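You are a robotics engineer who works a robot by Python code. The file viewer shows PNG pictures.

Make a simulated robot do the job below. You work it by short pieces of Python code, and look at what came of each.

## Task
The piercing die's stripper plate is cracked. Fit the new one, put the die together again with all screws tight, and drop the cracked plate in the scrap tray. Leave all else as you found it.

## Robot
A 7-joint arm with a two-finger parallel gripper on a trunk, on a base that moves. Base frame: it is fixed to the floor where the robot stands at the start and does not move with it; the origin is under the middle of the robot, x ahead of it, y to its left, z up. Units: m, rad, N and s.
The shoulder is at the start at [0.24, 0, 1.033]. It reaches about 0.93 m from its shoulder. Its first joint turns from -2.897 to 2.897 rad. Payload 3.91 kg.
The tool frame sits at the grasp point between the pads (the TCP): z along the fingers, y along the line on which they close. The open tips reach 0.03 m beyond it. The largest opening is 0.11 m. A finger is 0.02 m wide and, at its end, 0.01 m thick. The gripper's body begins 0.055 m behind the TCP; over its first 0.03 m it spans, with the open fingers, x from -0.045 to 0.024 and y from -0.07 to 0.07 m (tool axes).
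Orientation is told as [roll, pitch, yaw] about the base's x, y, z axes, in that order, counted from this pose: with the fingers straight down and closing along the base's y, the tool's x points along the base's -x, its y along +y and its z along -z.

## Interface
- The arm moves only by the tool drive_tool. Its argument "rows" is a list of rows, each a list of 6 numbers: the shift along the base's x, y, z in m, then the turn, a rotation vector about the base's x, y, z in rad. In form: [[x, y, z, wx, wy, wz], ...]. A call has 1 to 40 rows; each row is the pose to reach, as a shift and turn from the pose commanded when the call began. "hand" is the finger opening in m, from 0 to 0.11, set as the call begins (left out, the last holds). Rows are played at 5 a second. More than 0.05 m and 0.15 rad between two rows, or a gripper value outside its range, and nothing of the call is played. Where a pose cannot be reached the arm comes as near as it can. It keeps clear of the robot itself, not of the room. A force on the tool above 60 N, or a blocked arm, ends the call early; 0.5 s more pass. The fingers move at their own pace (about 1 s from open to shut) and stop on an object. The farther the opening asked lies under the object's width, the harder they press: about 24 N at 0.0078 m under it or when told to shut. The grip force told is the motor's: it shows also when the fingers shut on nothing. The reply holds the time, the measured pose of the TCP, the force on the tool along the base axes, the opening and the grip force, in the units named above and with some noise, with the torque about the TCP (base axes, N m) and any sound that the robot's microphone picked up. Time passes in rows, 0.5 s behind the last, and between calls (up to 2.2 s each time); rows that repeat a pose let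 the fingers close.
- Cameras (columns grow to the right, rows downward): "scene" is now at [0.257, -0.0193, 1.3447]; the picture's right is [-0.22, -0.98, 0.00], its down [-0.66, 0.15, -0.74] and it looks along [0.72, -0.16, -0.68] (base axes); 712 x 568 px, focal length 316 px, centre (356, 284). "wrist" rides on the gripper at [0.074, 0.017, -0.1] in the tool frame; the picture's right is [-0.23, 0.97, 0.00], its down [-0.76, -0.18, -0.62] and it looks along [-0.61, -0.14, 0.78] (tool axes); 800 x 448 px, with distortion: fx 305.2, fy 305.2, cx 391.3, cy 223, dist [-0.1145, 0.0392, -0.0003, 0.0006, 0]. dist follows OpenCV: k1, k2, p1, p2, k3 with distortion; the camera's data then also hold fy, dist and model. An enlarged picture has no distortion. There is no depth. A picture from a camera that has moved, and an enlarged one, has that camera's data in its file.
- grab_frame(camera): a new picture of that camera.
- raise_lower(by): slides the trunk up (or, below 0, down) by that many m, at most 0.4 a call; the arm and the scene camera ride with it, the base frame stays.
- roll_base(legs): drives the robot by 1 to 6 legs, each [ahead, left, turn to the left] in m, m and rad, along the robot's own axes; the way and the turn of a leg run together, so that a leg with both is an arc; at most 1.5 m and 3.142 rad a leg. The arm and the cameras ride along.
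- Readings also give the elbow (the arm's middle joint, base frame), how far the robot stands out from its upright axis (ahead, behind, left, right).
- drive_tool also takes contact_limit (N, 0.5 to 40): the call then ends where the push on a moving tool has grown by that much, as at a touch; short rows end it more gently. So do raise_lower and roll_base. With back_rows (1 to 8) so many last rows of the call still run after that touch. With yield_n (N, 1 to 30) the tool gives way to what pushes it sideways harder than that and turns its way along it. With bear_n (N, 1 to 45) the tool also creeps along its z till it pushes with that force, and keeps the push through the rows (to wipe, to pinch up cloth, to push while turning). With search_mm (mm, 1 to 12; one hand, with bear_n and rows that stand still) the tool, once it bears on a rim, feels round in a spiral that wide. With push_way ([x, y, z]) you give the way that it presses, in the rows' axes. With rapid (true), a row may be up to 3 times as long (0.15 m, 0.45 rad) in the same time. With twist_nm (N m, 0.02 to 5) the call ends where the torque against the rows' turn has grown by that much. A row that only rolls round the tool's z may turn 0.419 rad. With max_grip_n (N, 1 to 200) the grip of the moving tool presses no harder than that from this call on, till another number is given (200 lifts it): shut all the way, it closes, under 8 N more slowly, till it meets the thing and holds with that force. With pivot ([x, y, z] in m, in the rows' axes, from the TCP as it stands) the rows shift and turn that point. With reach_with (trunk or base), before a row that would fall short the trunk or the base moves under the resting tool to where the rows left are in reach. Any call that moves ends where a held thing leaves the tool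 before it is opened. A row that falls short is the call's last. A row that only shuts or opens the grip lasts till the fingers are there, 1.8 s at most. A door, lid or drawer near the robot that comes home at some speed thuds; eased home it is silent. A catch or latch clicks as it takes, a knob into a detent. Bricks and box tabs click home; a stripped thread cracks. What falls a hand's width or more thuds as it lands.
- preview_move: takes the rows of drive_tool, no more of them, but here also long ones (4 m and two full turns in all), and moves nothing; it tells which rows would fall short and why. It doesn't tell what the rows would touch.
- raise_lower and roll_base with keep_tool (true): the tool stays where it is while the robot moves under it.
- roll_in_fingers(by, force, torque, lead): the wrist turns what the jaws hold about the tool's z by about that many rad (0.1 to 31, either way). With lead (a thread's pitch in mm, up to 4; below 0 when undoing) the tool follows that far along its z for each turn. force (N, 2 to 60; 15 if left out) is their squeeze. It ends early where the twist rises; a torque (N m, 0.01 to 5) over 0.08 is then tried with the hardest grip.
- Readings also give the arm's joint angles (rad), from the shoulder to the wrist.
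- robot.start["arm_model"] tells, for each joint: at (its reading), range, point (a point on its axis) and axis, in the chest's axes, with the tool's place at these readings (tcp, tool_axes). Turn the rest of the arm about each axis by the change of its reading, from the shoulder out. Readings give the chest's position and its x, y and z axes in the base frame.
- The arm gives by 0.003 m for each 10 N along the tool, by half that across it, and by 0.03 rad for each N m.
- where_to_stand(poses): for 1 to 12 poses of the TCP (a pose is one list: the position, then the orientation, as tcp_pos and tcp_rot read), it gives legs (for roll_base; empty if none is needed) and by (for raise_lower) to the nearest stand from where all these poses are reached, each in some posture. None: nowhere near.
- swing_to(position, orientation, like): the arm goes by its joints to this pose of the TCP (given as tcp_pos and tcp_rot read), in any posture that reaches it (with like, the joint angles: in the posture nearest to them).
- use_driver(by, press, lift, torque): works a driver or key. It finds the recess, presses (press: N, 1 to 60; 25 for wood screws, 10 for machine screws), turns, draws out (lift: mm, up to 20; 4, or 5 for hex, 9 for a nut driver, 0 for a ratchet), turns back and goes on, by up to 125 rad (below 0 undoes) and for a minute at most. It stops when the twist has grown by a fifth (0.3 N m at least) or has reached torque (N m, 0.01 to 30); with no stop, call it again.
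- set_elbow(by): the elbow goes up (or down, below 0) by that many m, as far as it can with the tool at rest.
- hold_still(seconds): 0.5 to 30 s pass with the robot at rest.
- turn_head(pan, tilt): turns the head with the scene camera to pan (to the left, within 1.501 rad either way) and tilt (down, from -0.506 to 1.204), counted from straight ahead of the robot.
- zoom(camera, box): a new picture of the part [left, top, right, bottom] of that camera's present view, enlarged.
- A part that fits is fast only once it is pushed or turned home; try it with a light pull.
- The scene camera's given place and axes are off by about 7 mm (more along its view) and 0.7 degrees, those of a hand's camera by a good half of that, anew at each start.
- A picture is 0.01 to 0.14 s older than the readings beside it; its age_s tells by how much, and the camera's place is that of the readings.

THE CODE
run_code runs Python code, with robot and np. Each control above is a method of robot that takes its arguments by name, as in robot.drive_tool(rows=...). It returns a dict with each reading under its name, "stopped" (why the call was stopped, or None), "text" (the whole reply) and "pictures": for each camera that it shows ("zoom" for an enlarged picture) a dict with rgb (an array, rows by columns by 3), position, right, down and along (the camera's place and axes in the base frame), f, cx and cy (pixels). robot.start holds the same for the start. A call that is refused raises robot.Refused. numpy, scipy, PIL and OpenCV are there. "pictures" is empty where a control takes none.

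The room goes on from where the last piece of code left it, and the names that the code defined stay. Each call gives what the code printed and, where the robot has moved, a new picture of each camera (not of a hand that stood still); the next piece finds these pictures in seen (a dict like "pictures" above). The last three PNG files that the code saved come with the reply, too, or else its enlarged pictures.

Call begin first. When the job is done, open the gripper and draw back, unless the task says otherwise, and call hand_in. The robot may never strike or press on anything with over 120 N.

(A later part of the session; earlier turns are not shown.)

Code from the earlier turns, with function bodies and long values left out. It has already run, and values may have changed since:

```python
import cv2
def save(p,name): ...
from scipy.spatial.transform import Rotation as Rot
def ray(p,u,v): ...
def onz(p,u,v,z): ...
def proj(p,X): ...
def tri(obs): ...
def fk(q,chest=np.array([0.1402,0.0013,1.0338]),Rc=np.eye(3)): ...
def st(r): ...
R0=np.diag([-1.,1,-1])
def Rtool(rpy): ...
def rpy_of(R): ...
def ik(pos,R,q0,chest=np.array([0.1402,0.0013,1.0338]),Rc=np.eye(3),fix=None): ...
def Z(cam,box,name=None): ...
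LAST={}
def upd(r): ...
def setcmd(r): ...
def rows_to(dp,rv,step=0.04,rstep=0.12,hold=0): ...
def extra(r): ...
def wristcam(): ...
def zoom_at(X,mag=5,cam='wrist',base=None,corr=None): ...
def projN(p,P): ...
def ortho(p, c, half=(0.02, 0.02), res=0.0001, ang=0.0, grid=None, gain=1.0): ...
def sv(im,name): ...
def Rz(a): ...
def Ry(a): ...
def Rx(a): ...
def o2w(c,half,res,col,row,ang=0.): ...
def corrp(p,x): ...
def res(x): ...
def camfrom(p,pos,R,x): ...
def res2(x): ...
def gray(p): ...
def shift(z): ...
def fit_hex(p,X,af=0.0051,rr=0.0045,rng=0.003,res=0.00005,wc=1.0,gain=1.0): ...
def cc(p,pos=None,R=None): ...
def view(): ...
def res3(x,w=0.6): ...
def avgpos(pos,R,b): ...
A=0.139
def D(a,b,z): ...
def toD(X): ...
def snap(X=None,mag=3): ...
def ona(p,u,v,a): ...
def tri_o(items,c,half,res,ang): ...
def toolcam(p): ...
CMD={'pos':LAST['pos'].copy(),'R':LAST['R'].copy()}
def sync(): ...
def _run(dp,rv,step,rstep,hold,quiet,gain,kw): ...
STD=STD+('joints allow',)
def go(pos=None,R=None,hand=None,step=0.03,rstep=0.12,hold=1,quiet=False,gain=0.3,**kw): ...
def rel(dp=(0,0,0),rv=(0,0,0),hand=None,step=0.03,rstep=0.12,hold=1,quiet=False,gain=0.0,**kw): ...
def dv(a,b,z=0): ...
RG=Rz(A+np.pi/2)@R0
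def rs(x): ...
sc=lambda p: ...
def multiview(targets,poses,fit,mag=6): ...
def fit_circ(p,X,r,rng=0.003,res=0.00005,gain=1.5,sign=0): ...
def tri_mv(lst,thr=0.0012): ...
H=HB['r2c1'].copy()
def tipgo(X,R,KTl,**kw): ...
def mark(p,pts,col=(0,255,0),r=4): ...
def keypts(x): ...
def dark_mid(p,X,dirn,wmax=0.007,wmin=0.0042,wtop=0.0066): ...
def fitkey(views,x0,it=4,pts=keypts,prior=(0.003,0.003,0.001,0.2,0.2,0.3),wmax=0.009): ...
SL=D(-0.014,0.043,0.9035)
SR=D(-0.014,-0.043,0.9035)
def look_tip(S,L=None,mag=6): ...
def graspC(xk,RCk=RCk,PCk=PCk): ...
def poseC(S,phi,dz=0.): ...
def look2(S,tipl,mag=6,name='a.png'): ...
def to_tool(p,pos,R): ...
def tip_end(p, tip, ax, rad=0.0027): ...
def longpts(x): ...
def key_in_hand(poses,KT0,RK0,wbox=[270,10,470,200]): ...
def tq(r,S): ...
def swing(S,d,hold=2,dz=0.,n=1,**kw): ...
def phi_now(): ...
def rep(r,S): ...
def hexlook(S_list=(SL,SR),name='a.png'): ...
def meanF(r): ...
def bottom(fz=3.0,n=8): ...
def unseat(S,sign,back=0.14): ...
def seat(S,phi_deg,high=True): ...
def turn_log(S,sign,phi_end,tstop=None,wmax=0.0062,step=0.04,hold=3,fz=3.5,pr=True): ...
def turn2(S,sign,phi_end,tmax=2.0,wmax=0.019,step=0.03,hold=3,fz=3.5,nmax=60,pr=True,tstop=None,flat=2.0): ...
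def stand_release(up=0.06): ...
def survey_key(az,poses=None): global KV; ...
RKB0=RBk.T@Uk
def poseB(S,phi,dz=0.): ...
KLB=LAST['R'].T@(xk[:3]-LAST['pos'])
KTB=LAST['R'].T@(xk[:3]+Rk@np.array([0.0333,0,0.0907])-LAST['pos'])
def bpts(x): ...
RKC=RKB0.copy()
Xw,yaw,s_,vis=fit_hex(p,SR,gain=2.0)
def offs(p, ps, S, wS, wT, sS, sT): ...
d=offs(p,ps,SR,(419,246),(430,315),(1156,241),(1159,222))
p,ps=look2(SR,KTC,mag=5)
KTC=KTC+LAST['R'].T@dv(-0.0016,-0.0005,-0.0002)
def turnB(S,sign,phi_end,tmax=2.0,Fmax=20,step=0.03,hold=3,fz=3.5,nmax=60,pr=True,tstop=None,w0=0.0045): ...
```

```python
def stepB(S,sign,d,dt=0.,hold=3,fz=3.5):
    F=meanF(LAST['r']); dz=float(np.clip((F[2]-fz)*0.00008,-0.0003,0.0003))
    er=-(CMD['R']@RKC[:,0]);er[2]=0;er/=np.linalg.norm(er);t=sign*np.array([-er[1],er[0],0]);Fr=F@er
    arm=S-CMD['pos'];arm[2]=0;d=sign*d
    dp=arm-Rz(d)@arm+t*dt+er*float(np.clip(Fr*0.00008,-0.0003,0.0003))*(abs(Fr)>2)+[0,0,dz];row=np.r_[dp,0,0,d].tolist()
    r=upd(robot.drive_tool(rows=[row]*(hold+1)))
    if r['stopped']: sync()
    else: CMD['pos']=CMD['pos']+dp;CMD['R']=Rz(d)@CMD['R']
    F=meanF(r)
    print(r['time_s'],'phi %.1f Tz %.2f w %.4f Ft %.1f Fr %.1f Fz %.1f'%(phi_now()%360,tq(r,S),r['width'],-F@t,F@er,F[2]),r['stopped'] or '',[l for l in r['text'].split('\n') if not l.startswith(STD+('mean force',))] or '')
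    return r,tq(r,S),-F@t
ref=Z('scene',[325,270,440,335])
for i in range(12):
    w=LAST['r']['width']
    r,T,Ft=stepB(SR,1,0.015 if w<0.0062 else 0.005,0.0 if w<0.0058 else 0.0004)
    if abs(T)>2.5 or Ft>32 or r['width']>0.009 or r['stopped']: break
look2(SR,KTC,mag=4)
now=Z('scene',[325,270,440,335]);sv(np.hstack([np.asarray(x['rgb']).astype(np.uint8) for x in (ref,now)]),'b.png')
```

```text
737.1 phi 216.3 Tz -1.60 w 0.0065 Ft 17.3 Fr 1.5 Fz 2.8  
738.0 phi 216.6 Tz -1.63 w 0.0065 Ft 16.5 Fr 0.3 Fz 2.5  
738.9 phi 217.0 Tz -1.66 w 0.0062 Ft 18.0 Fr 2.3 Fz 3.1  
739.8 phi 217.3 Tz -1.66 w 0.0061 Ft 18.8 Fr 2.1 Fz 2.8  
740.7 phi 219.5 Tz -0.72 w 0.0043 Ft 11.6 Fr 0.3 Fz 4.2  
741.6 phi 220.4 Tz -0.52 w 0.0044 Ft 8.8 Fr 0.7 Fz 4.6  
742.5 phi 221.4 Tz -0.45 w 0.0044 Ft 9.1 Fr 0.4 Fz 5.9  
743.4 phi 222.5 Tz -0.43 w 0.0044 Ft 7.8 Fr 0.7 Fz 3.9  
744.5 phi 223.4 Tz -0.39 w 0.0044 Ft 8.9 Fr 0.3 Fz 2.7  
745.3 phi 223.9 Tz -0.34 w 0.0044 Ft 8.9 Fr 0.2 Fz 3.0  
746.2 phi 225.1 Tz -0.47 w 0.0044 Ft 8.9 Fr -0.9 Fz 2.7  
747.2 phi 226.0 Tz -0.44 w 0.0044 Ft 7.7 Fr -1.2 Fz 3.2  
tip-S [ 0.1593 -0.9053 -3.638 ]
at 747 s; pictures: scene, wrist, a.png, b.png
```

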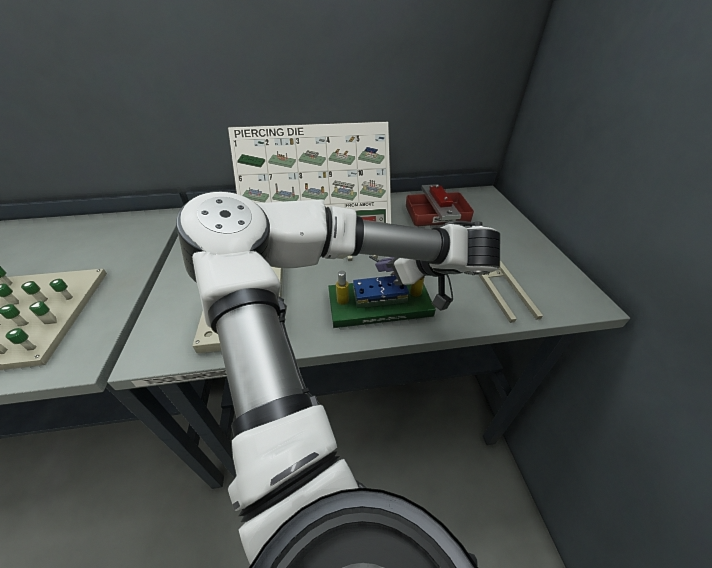

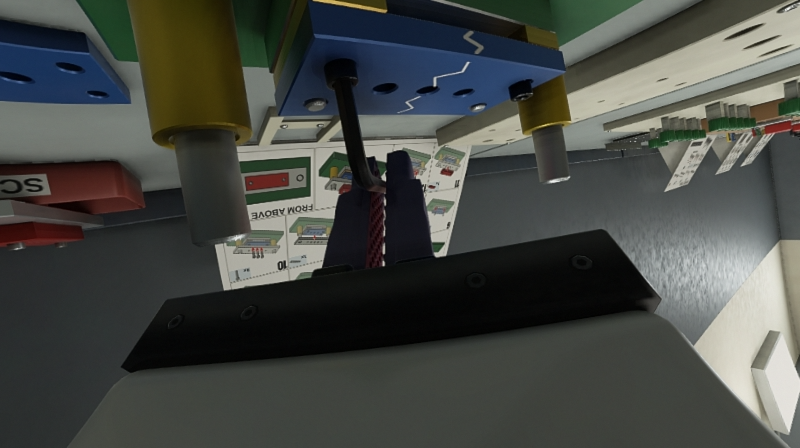

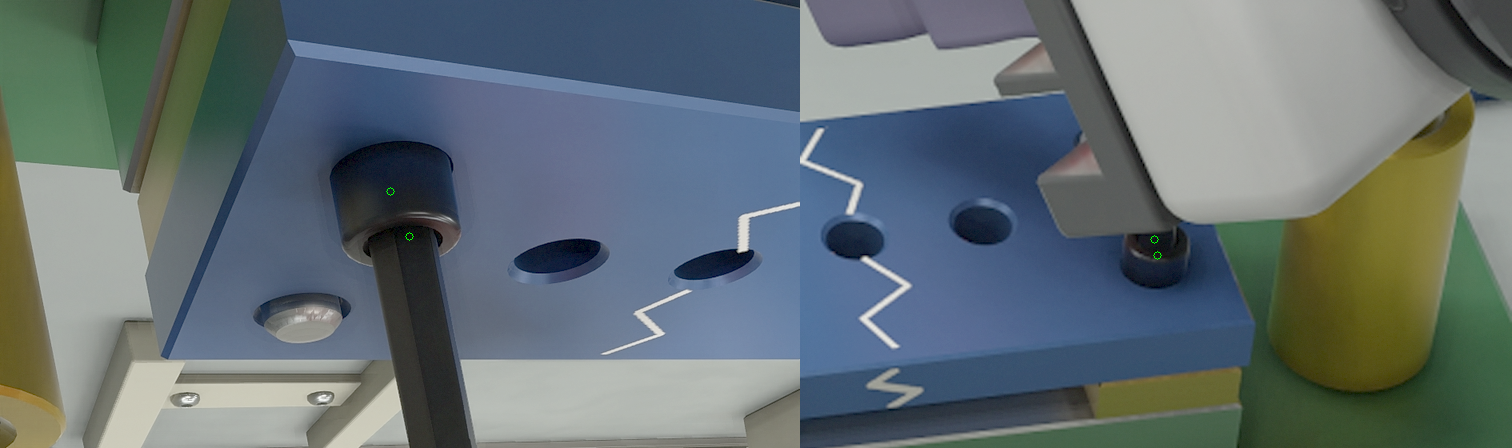

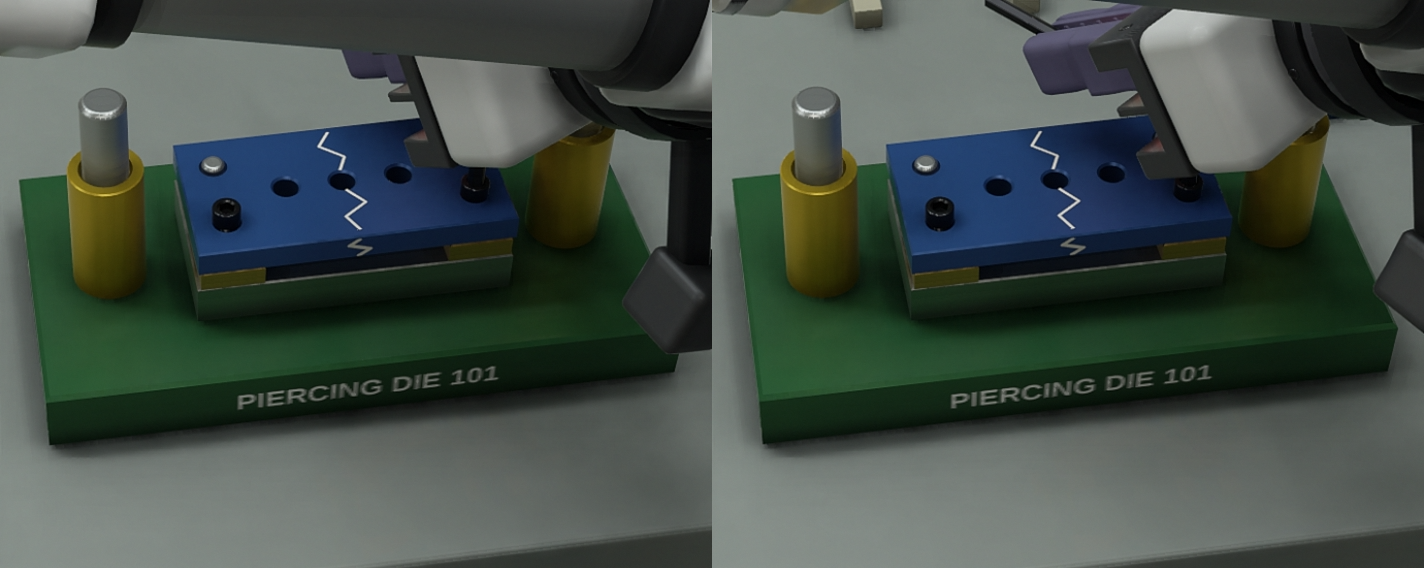

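```python
def strokeB(S,sign,phi_end,tmax=2.2,step=0.04,tstop=None,quiet=False):
    T=tq(LAST['r'],S);Ft=0;log=[]
    for i in range(90):
        w=LAST['r']['width']
        want=max(0,(abs(T)-0.75)/0.05)   # side force that this torque needs
        if w>0.0058: d,dt=0.005,0.0004
        elif w>0.005 or abs(T)>1.0: d,dt=0.015,0.
        else: d,dt=step,(-0.0003 if Ft>want+3 else 0.0003 if Ft<-3 else 0.)
        if quiet:
            import io,contextlib
            with contextlib.redirect_stdout(io.StringIO()): r,T,Ft=stepB(S,sign,d,dt,hold=2)
        else: r,T,Ft=stepB(S,sign,d,dt,hold=2)
        log.append((round(float(phi_now()%360),1),round(float(T),2),round(float(Ft))))
        ex=[l for l in r['text'].split('\n') if not l.startswith(STD+('mean force',))]
        if ex: print(ex)
        if abs(T)>tmax or Ft>32 or r['width']>0.009 or r['stopped'] or ex: print('limit');break
        if sign*(phi_now()%360-phi_end)>0 or abs(LAST['q'][6])>2.9: break
        if tstop and tstop(log): break
    if quiet: print(log)
    return log
lg=strokeB(SR,1,247,quiet=True);print(LAST['q'])
def relaxB(S,sign):
    # turn back to the middle of the play, and ease the side force
    for i in range(12):
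        r=LAST['r'];T=tq(r,S)
        if abs(T)<0.12: break
        F=meanF(r);er=-(CMD['R']@RKC[:,0]);t=sign*np.array([-er[1],er[0],0]);Ft=-F@t
        import io,contextlib
        with contextlib.redirect_stdout(io.StringIO()): stepB(S,sign,-0.02,-0.0004 if Ft>3 else 0,hold=2)
    r=swing(S,-sign*0.08,n=2,hold=3)
    for i in range(5):
        F=meanF(r)
        if np.hypot(*F[:2])<1.5: break
        r=rel((F[0]*0.00012,F[1]*0.00012,0),hold=3,quiet=True)
    rep(r,S);ph=phi_now()%360
    r=rel((0,0,0.010),step=0.002,contact_limit=10,quiet=True)
    return ph
ph=relaxB(SR,1);print(ph)
look2(SR,KTC,mag=4);print()
```

```text
[(227.6, -0.73, 10), (229.9, -0.89, 12), (232.2, -0.95, 11), (234.2, -0.96, 10), (236.4, -0.93, 10), (238.7, -0.91, 7), (240.9, -0.87, 7), (243.6, -0.69, 5), (245.7, -0.75, 4), (248.1, -0.85, 6)]
[-0.419  1.979  1.847  1.819  1.812  1.981  0.689]
phi -118.5 Tz -0.04 F [1.2, 1.0, 3.4] T [-0.08, 0.04, -0.02] w 0.0046 tip [-0.8 -1.6 -2.5] 
241.46735528650834
tip-S [-0.0559  0.8222  5.698 ]
at 759 s; pictures: scene, wrist, a.png
```

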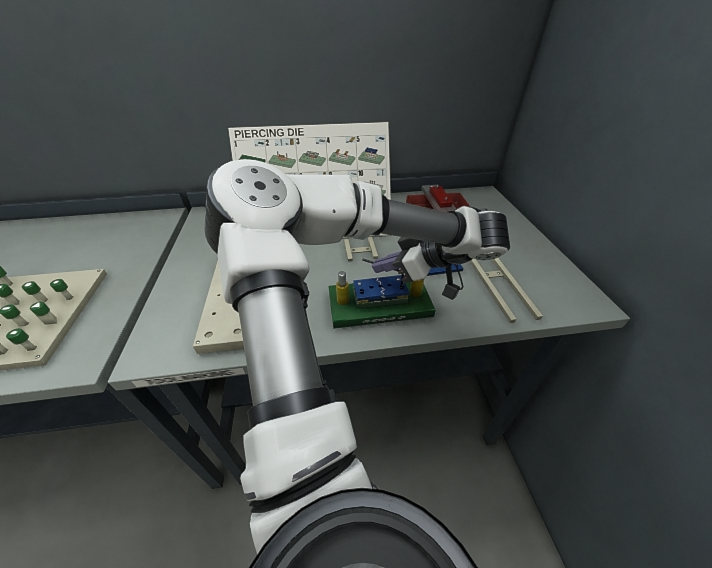

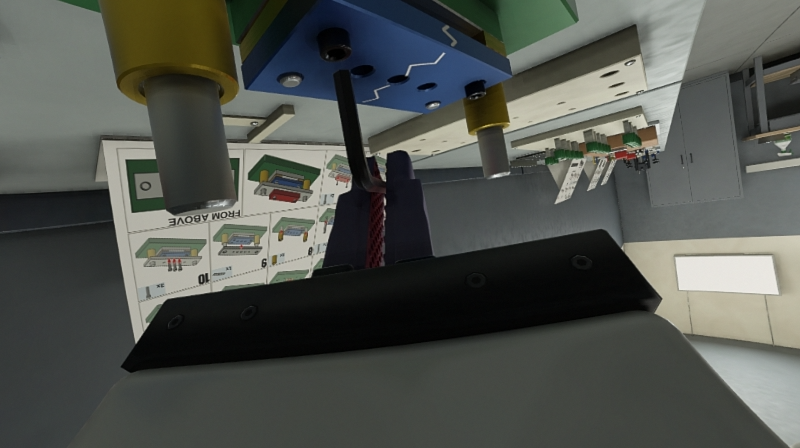

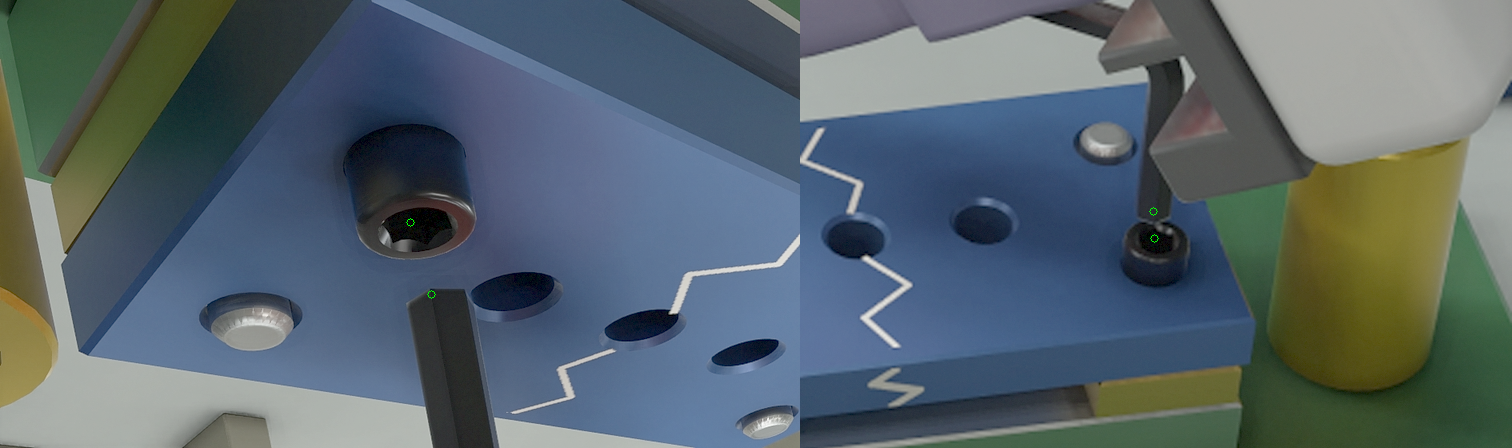

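```python
p,ps=look2(SR,KTC,mag=4)
pt=toolcam(p);o,d=ray(pt,438,304);KTC=o+d*((KTC-o)@d);print(KTC)
def seatB(S,phi_deg,high=False):
    ph=np.radians(phi_deg)
    if high:
        tip=CMD['pos']+CMD['R']@KTC
        if tip[2]<0.97: rel((0,0,0.972-tip[2]),quiet=True,step=0.01)
        go(*poseC(S,ph,0.07),quiet=True)
        go(*poseC(S,ph,0.02),step=0.006,quiet=True,contact_limit=5)
    else:
        r=swing(S,ph-np.radians(phi_now()%360),n=14,hold=1,contact_limit=6)
        if r['stopped']: print(r['stopped']);return False
        go(*poseC(S,ph,0.008),step=0.01,rstep=0.1,quiet=True)
    go(*poseC(S,ph,0.003),step=0.003,contact_limit=3,quiet=True)
    tw=avgpos(LAST['pos'],LAST['R'],wristcam())+LAST['R']@KTC; e=S-tw
    rel((e[0]*0.6,e[1]*0.6,0),hold=2,quiet=True)
    r=upd(robot.drive_tool(rows=rows_to(np.array([0,0,-0.009]),np.zeros(3),0.0007),contact_limit=3));sync()
    bottom()
    dz=(avgpos(LAST['pos'],LAST['R'],wristcam())+LAST['R']@KTC)[2]-S[2]
    print('err mm',(e*1000).round(1),'tip depth mm',round(dz*1000,1))
    return dz<-0.0017
ok=seatB(SR,ph-60)
if ok:
    lg=strokeB(SR,1,246,quiet=True,step=0.05);ph=relaxB(SR,1)
look2(SR,KTC,mag=4);print(ok)
```

```text
tip-S [-0.0559  0.8222  5.698 ]
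[ 0.0555  0.0002 -0.0063]
bottom 6 [ 0.46 -1.06  5.11] [ 0.7177 -0.0927  0.9429]
err mm [ 1.4 -0.8 -3.2] tip depth mm -3.0
[(184.2, -0.03, 1), (187.0, -0.23, 1), (188.9, -0.62, 3), (191.3, -0.86, 4), (194.2, -0.83, 4), (197.4, -0.8, 4), (200.4, -0.59, 2), (203.2, -0.64, 4), (206.0, -0.72, 3), (208.9, -0.73, 3), (211.8, -0.73, 3), (214.4, -0.64, 2), (217.8, -0.53, 3), (220.5, -0.49, 2), (223.6, -0.39, 0), (226.8, -0.37, 1), (229.0, -0.6, 1), (231.9, -0.54, 3), (235.0, -0.56, 2), (237.8, -0.47, 0), (240.7, -0.59, 2), (243.5, -0.47, 0), (246.6, -0.34, 0)]
phi -118.1 Tz 0.03 F [0.1, 0.1, 3.4] T [-0.12, 0.08, 0.03] w 0.0041 tip [-0.6  0.5 -3.7] 
tip-S [ 0.7631 -1.3409  7.191 ]
True
at 792 s; pictures: scene, wrist, a.png
```

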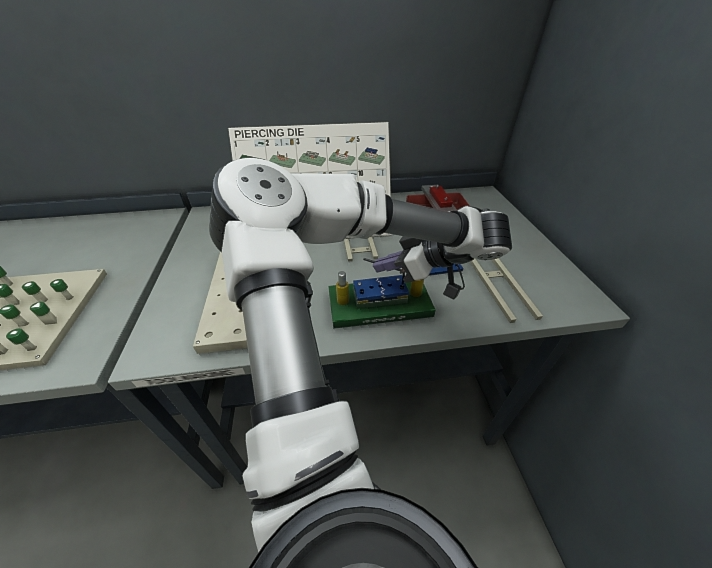

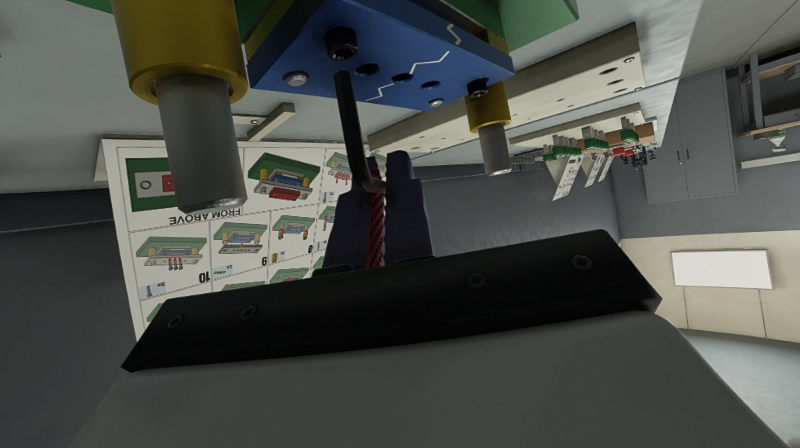

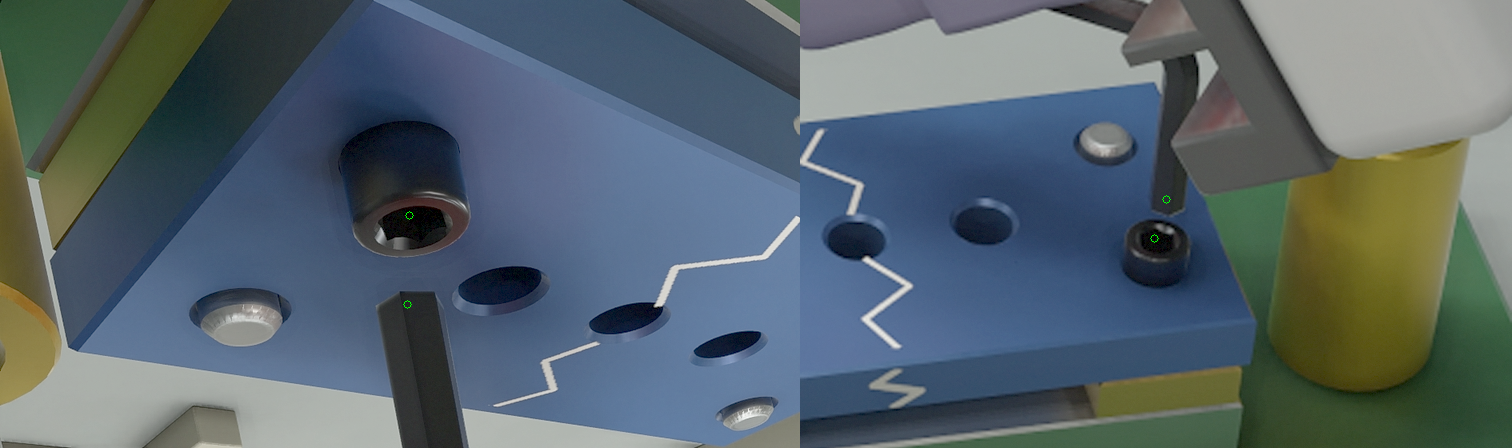

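```python
for k in range(2):
    ok=seatB(SR,ph-60)
    if not ok: break
    lg=strokeB(SR,1,245,quiet=True,step=0.07);ph=relaxB(SR,1)
look2(SR,KTC,mag=4);print(ok)
```

```text
bottom 2 [0.64 0.21 5.35] [ 0.7172 -0.0932  0.9419]
err mm [-1.  -0.6 -2.8] tip depth mm -3.3
[(185.3, -0.03, 0), (189.2, -0.28, 1), (193.4, -0.22, 1), (197.3, -0.27, 1), (200.9, -0.37, 2), (205.0, -0.37, 0), (209.0, -0.38, -1), (213.0, -0.36, 0), (217.6, -0.18, -1), (221.3, -0.27, 0), (225.3, -0.28, 1), (229.3, -0.27, 1), (233.5, -0.15, 0), (237.8, -0.11, -1), (241.6, -0.08, 0), (245.7, -0.15, 1)]
phi -119.6 Tz 0.00 F [0.6, 1.2, 3.9] T [-0.05, 0.05, 0.0] w 0.0048 tip [-0.  -0.5 -4.1] 
bottom 7 [1.22 0.66 5.29] [ 0.7174 -0.0954  0.9422]
err mm [-0.5 -0.1 -3.3] tip depth mm -3.4
[(184.0, -0.04, 0), (188.3, -0.1, 1), (192.1, -0.13, 0), (196.2, -0.13, -2), (200.3, 0.03, -1), (204.1, 0.05, -1), (208.3, 0.02, 0), (212.5, 0.01, 0), (216.4, -0.0, -1), (220.1, 0.03, -1), (224.2, -0.0, -2), (228.6, -0.06, -1), (232.5, -0.02, 0), (236.5, -0.03, -1), (240.4, -0.02, 0), (244.6, 0.04, 0), (248.6, 0.0, 0)]
phi -115.8 Tz -0.01 F [-0.3, -1.3, 4.0] T [-0.15, 0.11, 0.0] w 0.0048 tip [-0.5 -0.8 -2.2] 
tip-S [0.6264 1.0995 4.1117]
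True
at 847 s; pictures: scene, wrist, a.png
```

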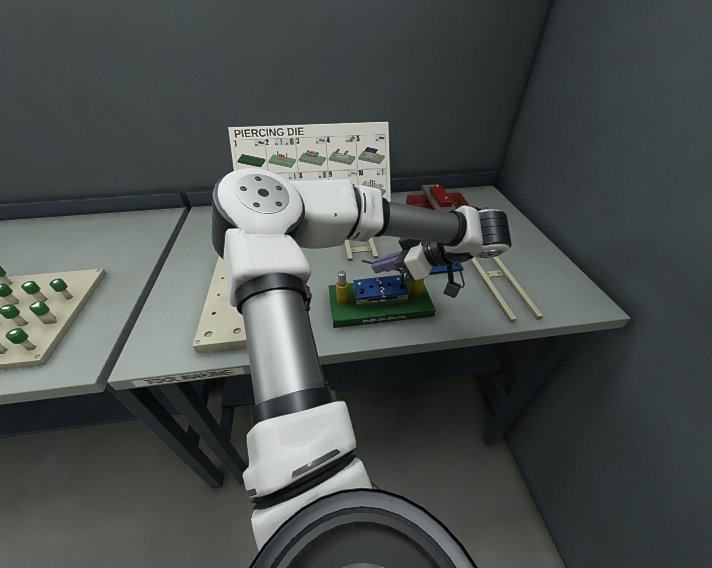

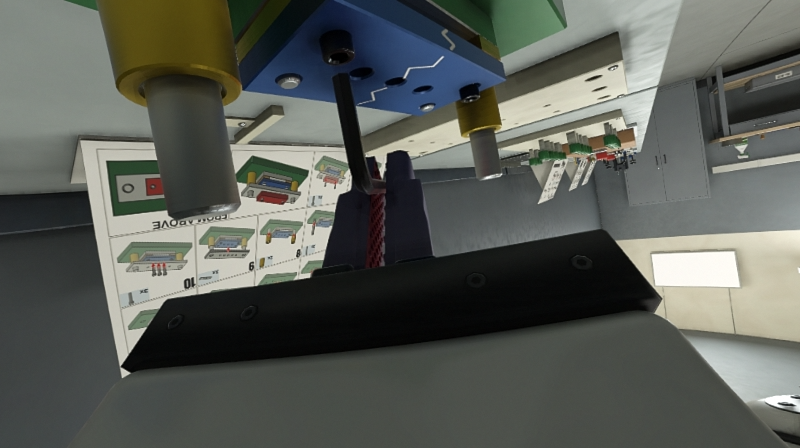

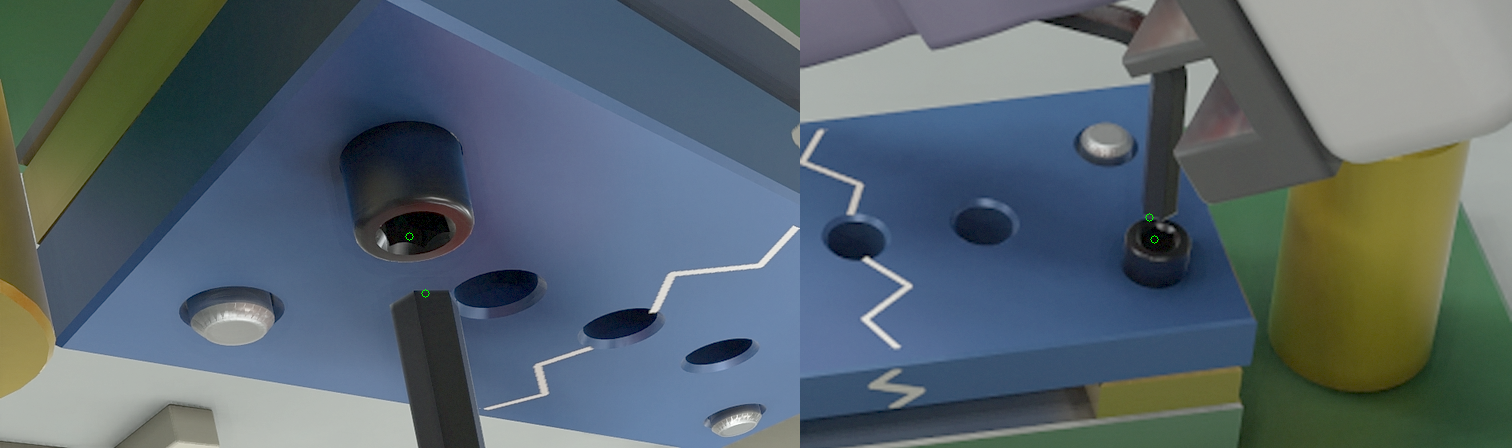

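```python
KTBsave=(KTC.copy(),RKC.copy())
rel((0,0,0.08),step=0.01,quiet=True)
go(D(-0.03,0.05,1.05),RG,quiet=True)
r=upd(robot.roll_base(legs=[[0.06,0,0]]));sync();print(r['robot x, y, heading'])
def refitB(KT,RK):
    V=[]
    for pos,R in [(D(-0.04,0.17,1.03),RG),(D(-0.04,0.17,1.03),Rx(0.4)@RG),(D(-0.04,0.17,1.03),Rx(-0.55)@RG)]:
        go(pos,R,quiet=True);upd(robot.hold_still(seconds=0.5))
        s=robot.grab_frame(camera='scene')['pictures']['scene'];tw=LAST['pos']+LAST['R']@np.array([0.015,0,0.015])
        ps=sc(zoom_at(tw,6,cam='scene',base=s,corr=sc));V.append(to_tool(ps,avgpos(LAST['pos'],LAST['R'],wristcam()),LAST['R']))
    w=toolcam(Z('wrist',[290,50,450,210]))
    xb=fitkey(V+[w,w],np.r_[KT,Rot.from_matrix(RK).as_rotvec()],pts=bpts,prior=(0.002,0.001,0.002,0.05,0.05,0.05),wmax=0.007)
    Rb=Rot.from_rotvec(xb[3:]).as_matrix();print(RK.T@(xb[:3]-KT),RK.T@Rb,[round(float(tip_end(p,xb[:3],Rb[:,2]))*1000,1) for p in V+[w]])
    lt=xb[:3]+Rb@np.array([-0.0907,0,0.0333]);e=[tip_end(p,lt,Rb[:,0]) for p in V];print('long tip',lt,np.round(np.array(e)*1000,1))
    sv(np.hstack([cv2.resize(mark(p,[a for a,b in bpts(xb)]+[xb[:3],lt],r=3),(450,360)) for p in V+[w]]),'a.png')
    return xb,Rb,lt+Rb[:,0]*np.median(e)
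xb,Rb,KLT=refitB(KTC,RKC);print(KLT,KLB)
```

```text
[0.0041, -0.0001, 0.001]
n 40 rms mm 0.45307522200400147
[-0.0005  0.0007  0.0018] [[ 0.9986  0.0009 -0.0524]
 [-0.0012  1.     -0.0056]
 [ 0.0524  0.0057  0.9986]] [0.0, -1.3, -0.8, -1.4]
long tip [-0.0226 -0.0004  0.0524] [-1.2 -0.4  0.1]
[-0.0228 -0.0004  0.0527] [-0.0238  0.0004  0.0519]
at 860 s; pictures: scene, wrist, a.png
```

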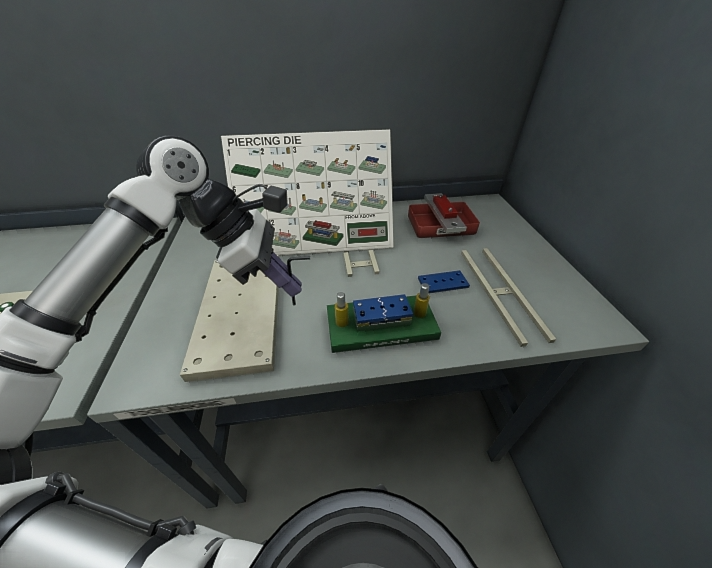

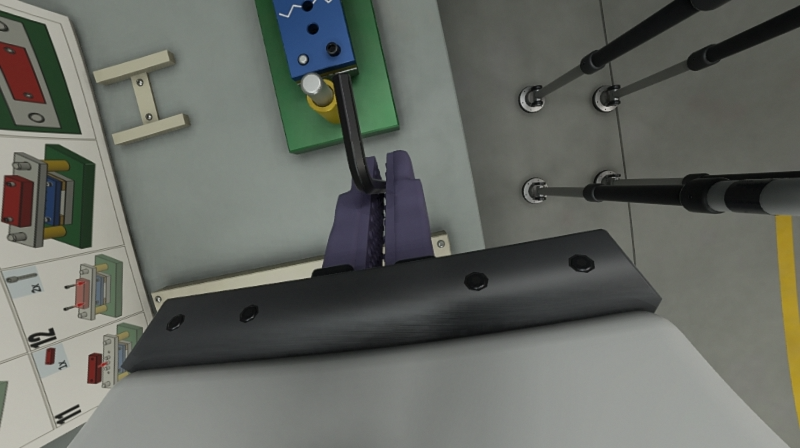

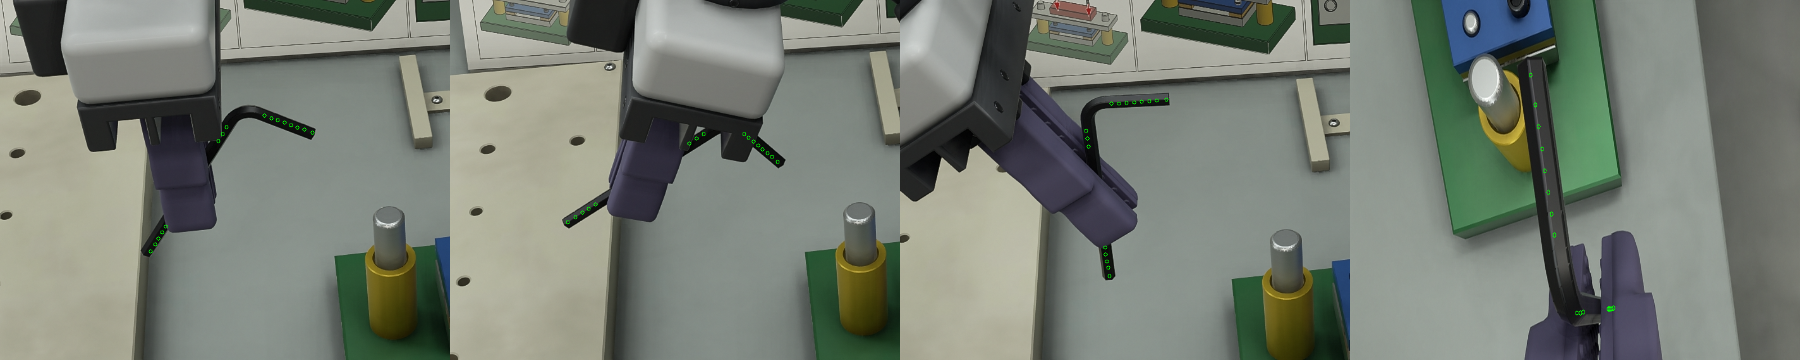

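```python
RKL=np.array([-Rb[:,2],Rb[:,1],Rb[:,0]]).T   # key frame (short arm x, up z) in the tool frame
KTC,RKC=KLT.copy(),RKL.copy()
go(D(-0.02,0.2,1.03),Rz(A+0.75*np.pi)@R0,quiet=True)
go(*poseC(H,A,0.09),quiet=True)
go(*poseC(H,A,0.02),step=0.015,quiet=True)
go(*poseC(H,A,0.004),step=0.003,contact_limit=3)
p,ps=look2(H,KTC,mag=4);print(LAST['q'])
```

```text
t 867.4 D [0.0484 0.3554 0.9258] rot [0.004, 0.561, -3.008] err [-0.2  0.8  0. ] F [0.2, 0.4, 0.3] T [0.01, 0.03, 0.02] w 0.0048 g 23.6 stop None
tip-S [1.0173 1.3094 4.5153]
[-1.719  1.637  1.445  1.986  1.691  1.145 -0.449]
at 867 s; pictures: scene, wrist, a.png
```

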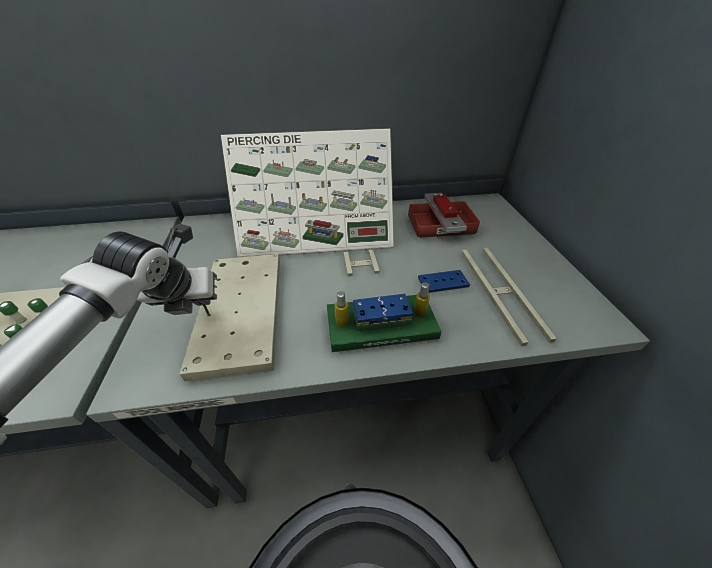

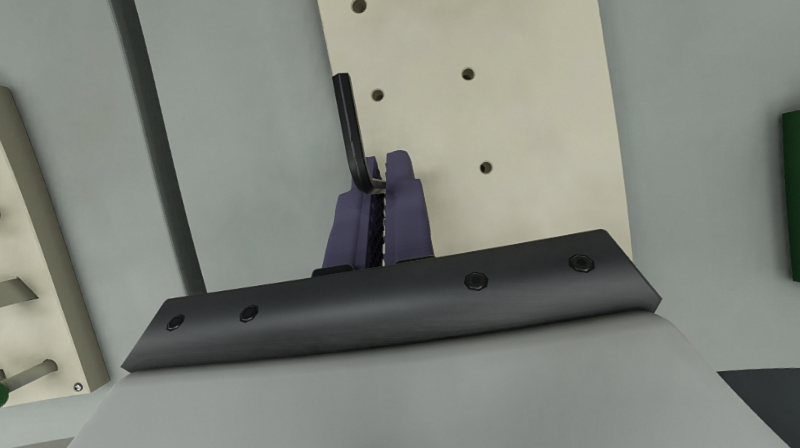

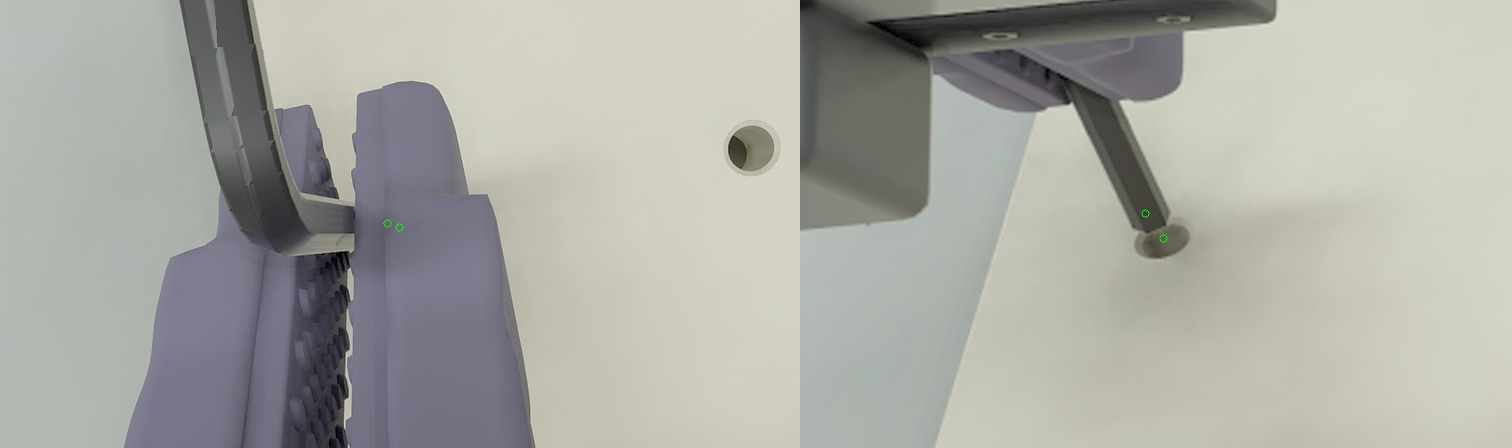

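```python
r=rel((0,0,-0.027),step=0.001,contact_limit=3)
dz=(LAST['pos']+LAST['R']@KTC)[2]-H[2];print(dz)
if dz<-0.017:
    stand_release(0.09)
else: look2(H,KTC,mag=4)
```

```text
t 873.7 D [0.0503 0.3548 0.9009] rot [0.003, 0.554, -3.01] err [1.9 0.3 2.1] F [0.6, -0.2, 1.1] T [-0.02, 0.01, -0.01] w 0.0048 g 24.2 stop stopped in row 28: the force on the tool changed by as much as was asked; the commanded pose now lies on the row's line, as far along as the tool got
   ! stopped in row 28: the force on the tool changed by as much as was asked; the commanded pose now lies on the row's line, as far along as the tool got
-0.020929691702408104
at 878 s; pictures: scene, wrist
```

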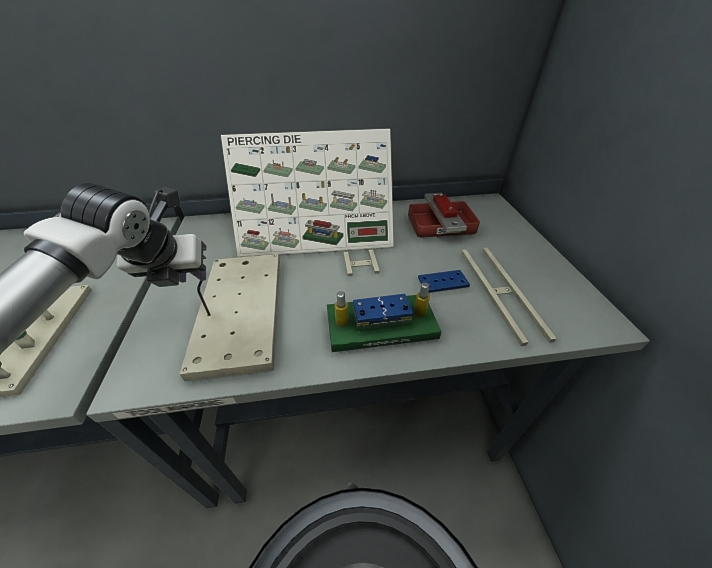

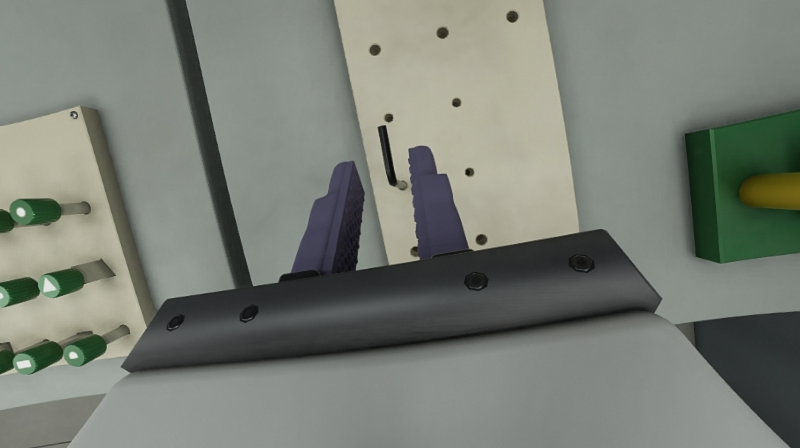

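```python
rel((0,0,0.04),quiet=True)
go(D(0.0,0.2,1.04),Rz(A+0.75*np.pi)@R0,quiet=True)
go(SL+[0,0,0.09],RG,hand=0.02)
go(SL+[0,0,0.05],RG,step=0.01)
p=snap(SL,6);Xw,yaw,s_,vis=fit_hex(p,SL+[0,0,0.0006],gain=2.0);print(toD(Xw),np.degrees(yaw))
r=go(SL+[0,0,0.021],RG,step=0.0015,contact_limit=3)
print(LAST['pos'][2]-0.03)
look2(SL,np.array([0,0,0.03]),mag=5);print()
```

```text
t 882.4 D [-0.0147  0.0425  0.9932] rot [0.003, -0.002, 1.709] err [-0.6 -0.6 -0.3] F [-0.5, -0.6, -0.3] T [-0.03, 0.02, 0.03] w 0.0206 g 0.1 stop None
t 883.5 D [-0.0137  0.0429  0.9508] rot [0.003, 0.0, 1.711] err [ 0.3 -0.1 -2.7] F [0.3, 0.4, 0.2] T [0.03, 0.03, 0.01] w 0.0206 g 0.0 stop None
[-0.0156  0.0417  0.9041] 23.999999999999982
t 887.9 D [-0.0156  0.043   0.9282] rot [0.003, 0.0, 1.709] err [-1.6 -0.2  3.7] F [0.3, 0.5, -0.5] T [0.0, -0.01, 0.0] w 0.0206 g 0.1 stop stopped in row 19: the force on the tool changed by as much as was asked; the commanded pose now lies on the row's line, as far along as the tool got
   ! stopped in row 19: the force on the tool changed by as much as was asked; the commanded pose now lies on the row's line, as far along as the tool got
0.8982
tip-S [-1.1335  0.4999 -5.1574]
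at 888 s; pictures: scene, wrist, a.png
```

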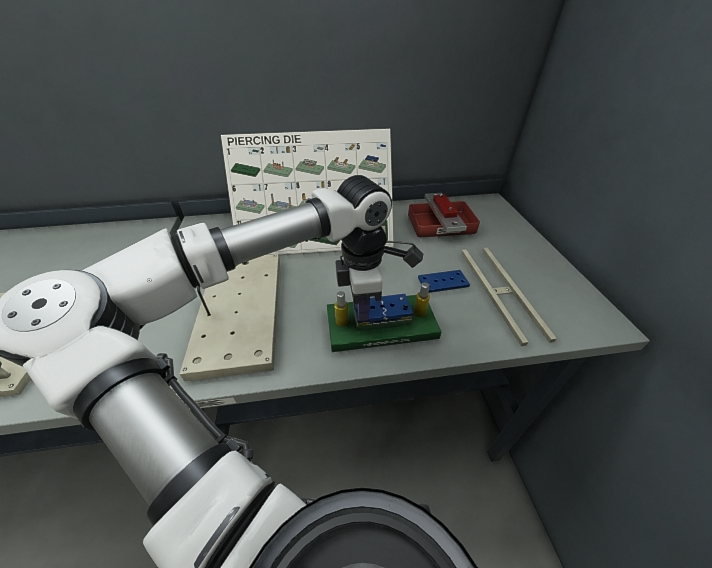

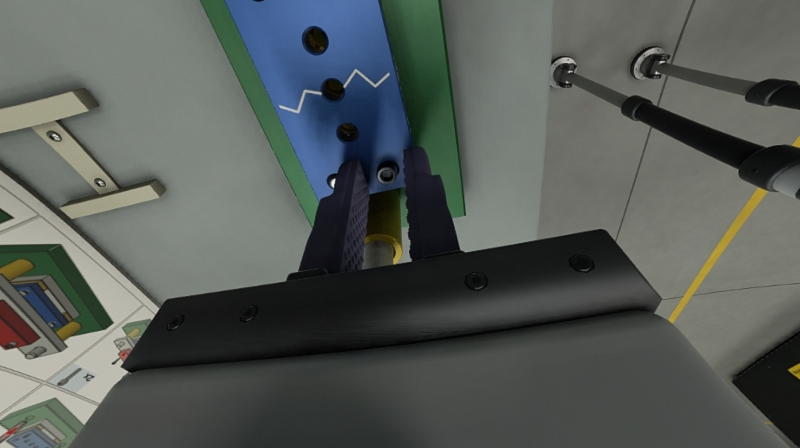

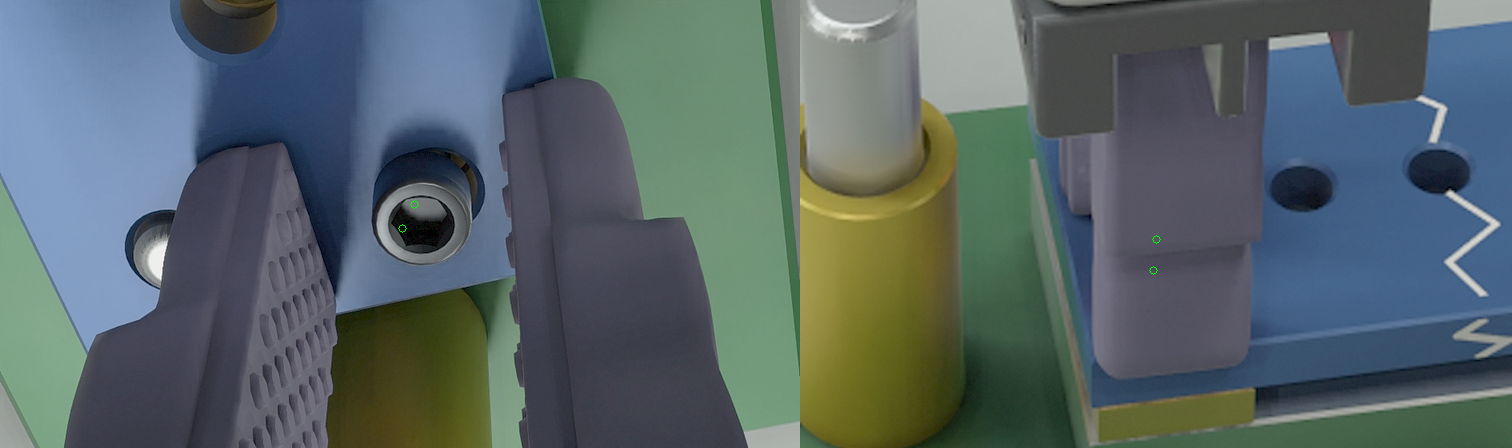

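```python
rel((0,0,0.06),step=0.01,quiet=True)
T={'sL':D(-0.0145,0.043,0.904),'sR':D(-0.014,-0.043,0.904),'hL':D(-0.001,0.02,0.8984),'hR':D(0,-0.02,0.8984),'dL':D(0.014,0.043,0.9005),'dR':D(0.014,-0.043,0.9005)}
go(D(0,0.01,0.99),RG,hand=0.09,quiet=True)
v1=snap(D(0,0,0.894),2.2)
sv(ortho(v1,D(0,0,0.8984),(0.06,0.115),0.00016,A,grid=0.01,gain=1.6),'b.png')
poses=[(D(0,0.01,0.99),RG),(D(-0.02,0,0.99),Rz(3.3)@R0),(D(0,0.01,0.99),Rz(4.5)@R0),(D(0.0,0,1.0),Rz(2.5)@R0),(D(0,0,0.99),Rz(0.14)@R0)]
mv=multiview(T,poses,lambda p,X,k: fit_hex(p,X,gain=1.8) if k[0]=='s' else fit_circ(p,X,0.0053,sign=1) if k[0]=='h' else fit_circ(p,X,0.0024,sign=-1,gain=1))
for k in T:
    X,e=tri_mv(mv[k]);print(k,toD(X),e)
```

```text
sL [-0.0152  0.0434  0.9033] [0.0008, 0.0003, 0.0005, 0.0005, 0.0006]
sR [-0.0147 -0.0432  0.9032] [0.0005, 0.0004, 0.0004, 0.0005, 0.0004]
hL [-0.002   0.0205  0.8978] [0.0007, 0.0003, 0.0005, 0.0005, 0.0005]
hR [-0.0011 -0.0197  0.8977] [0.0006, 0.0003, 0.0004, 0.0005, 0.0004]
dL [0.0118 0.0441 0.8999] [0.0006, 0.0006, 0.0004, 0.0003, 0.0005]
dR [ 0.0136 -0.0427  0.8994] [0.0006, 0.0002, 0.0003, 0.0006, 0.0004]
at 908 s; pictures: scene, wrist, b.png, a.png
```

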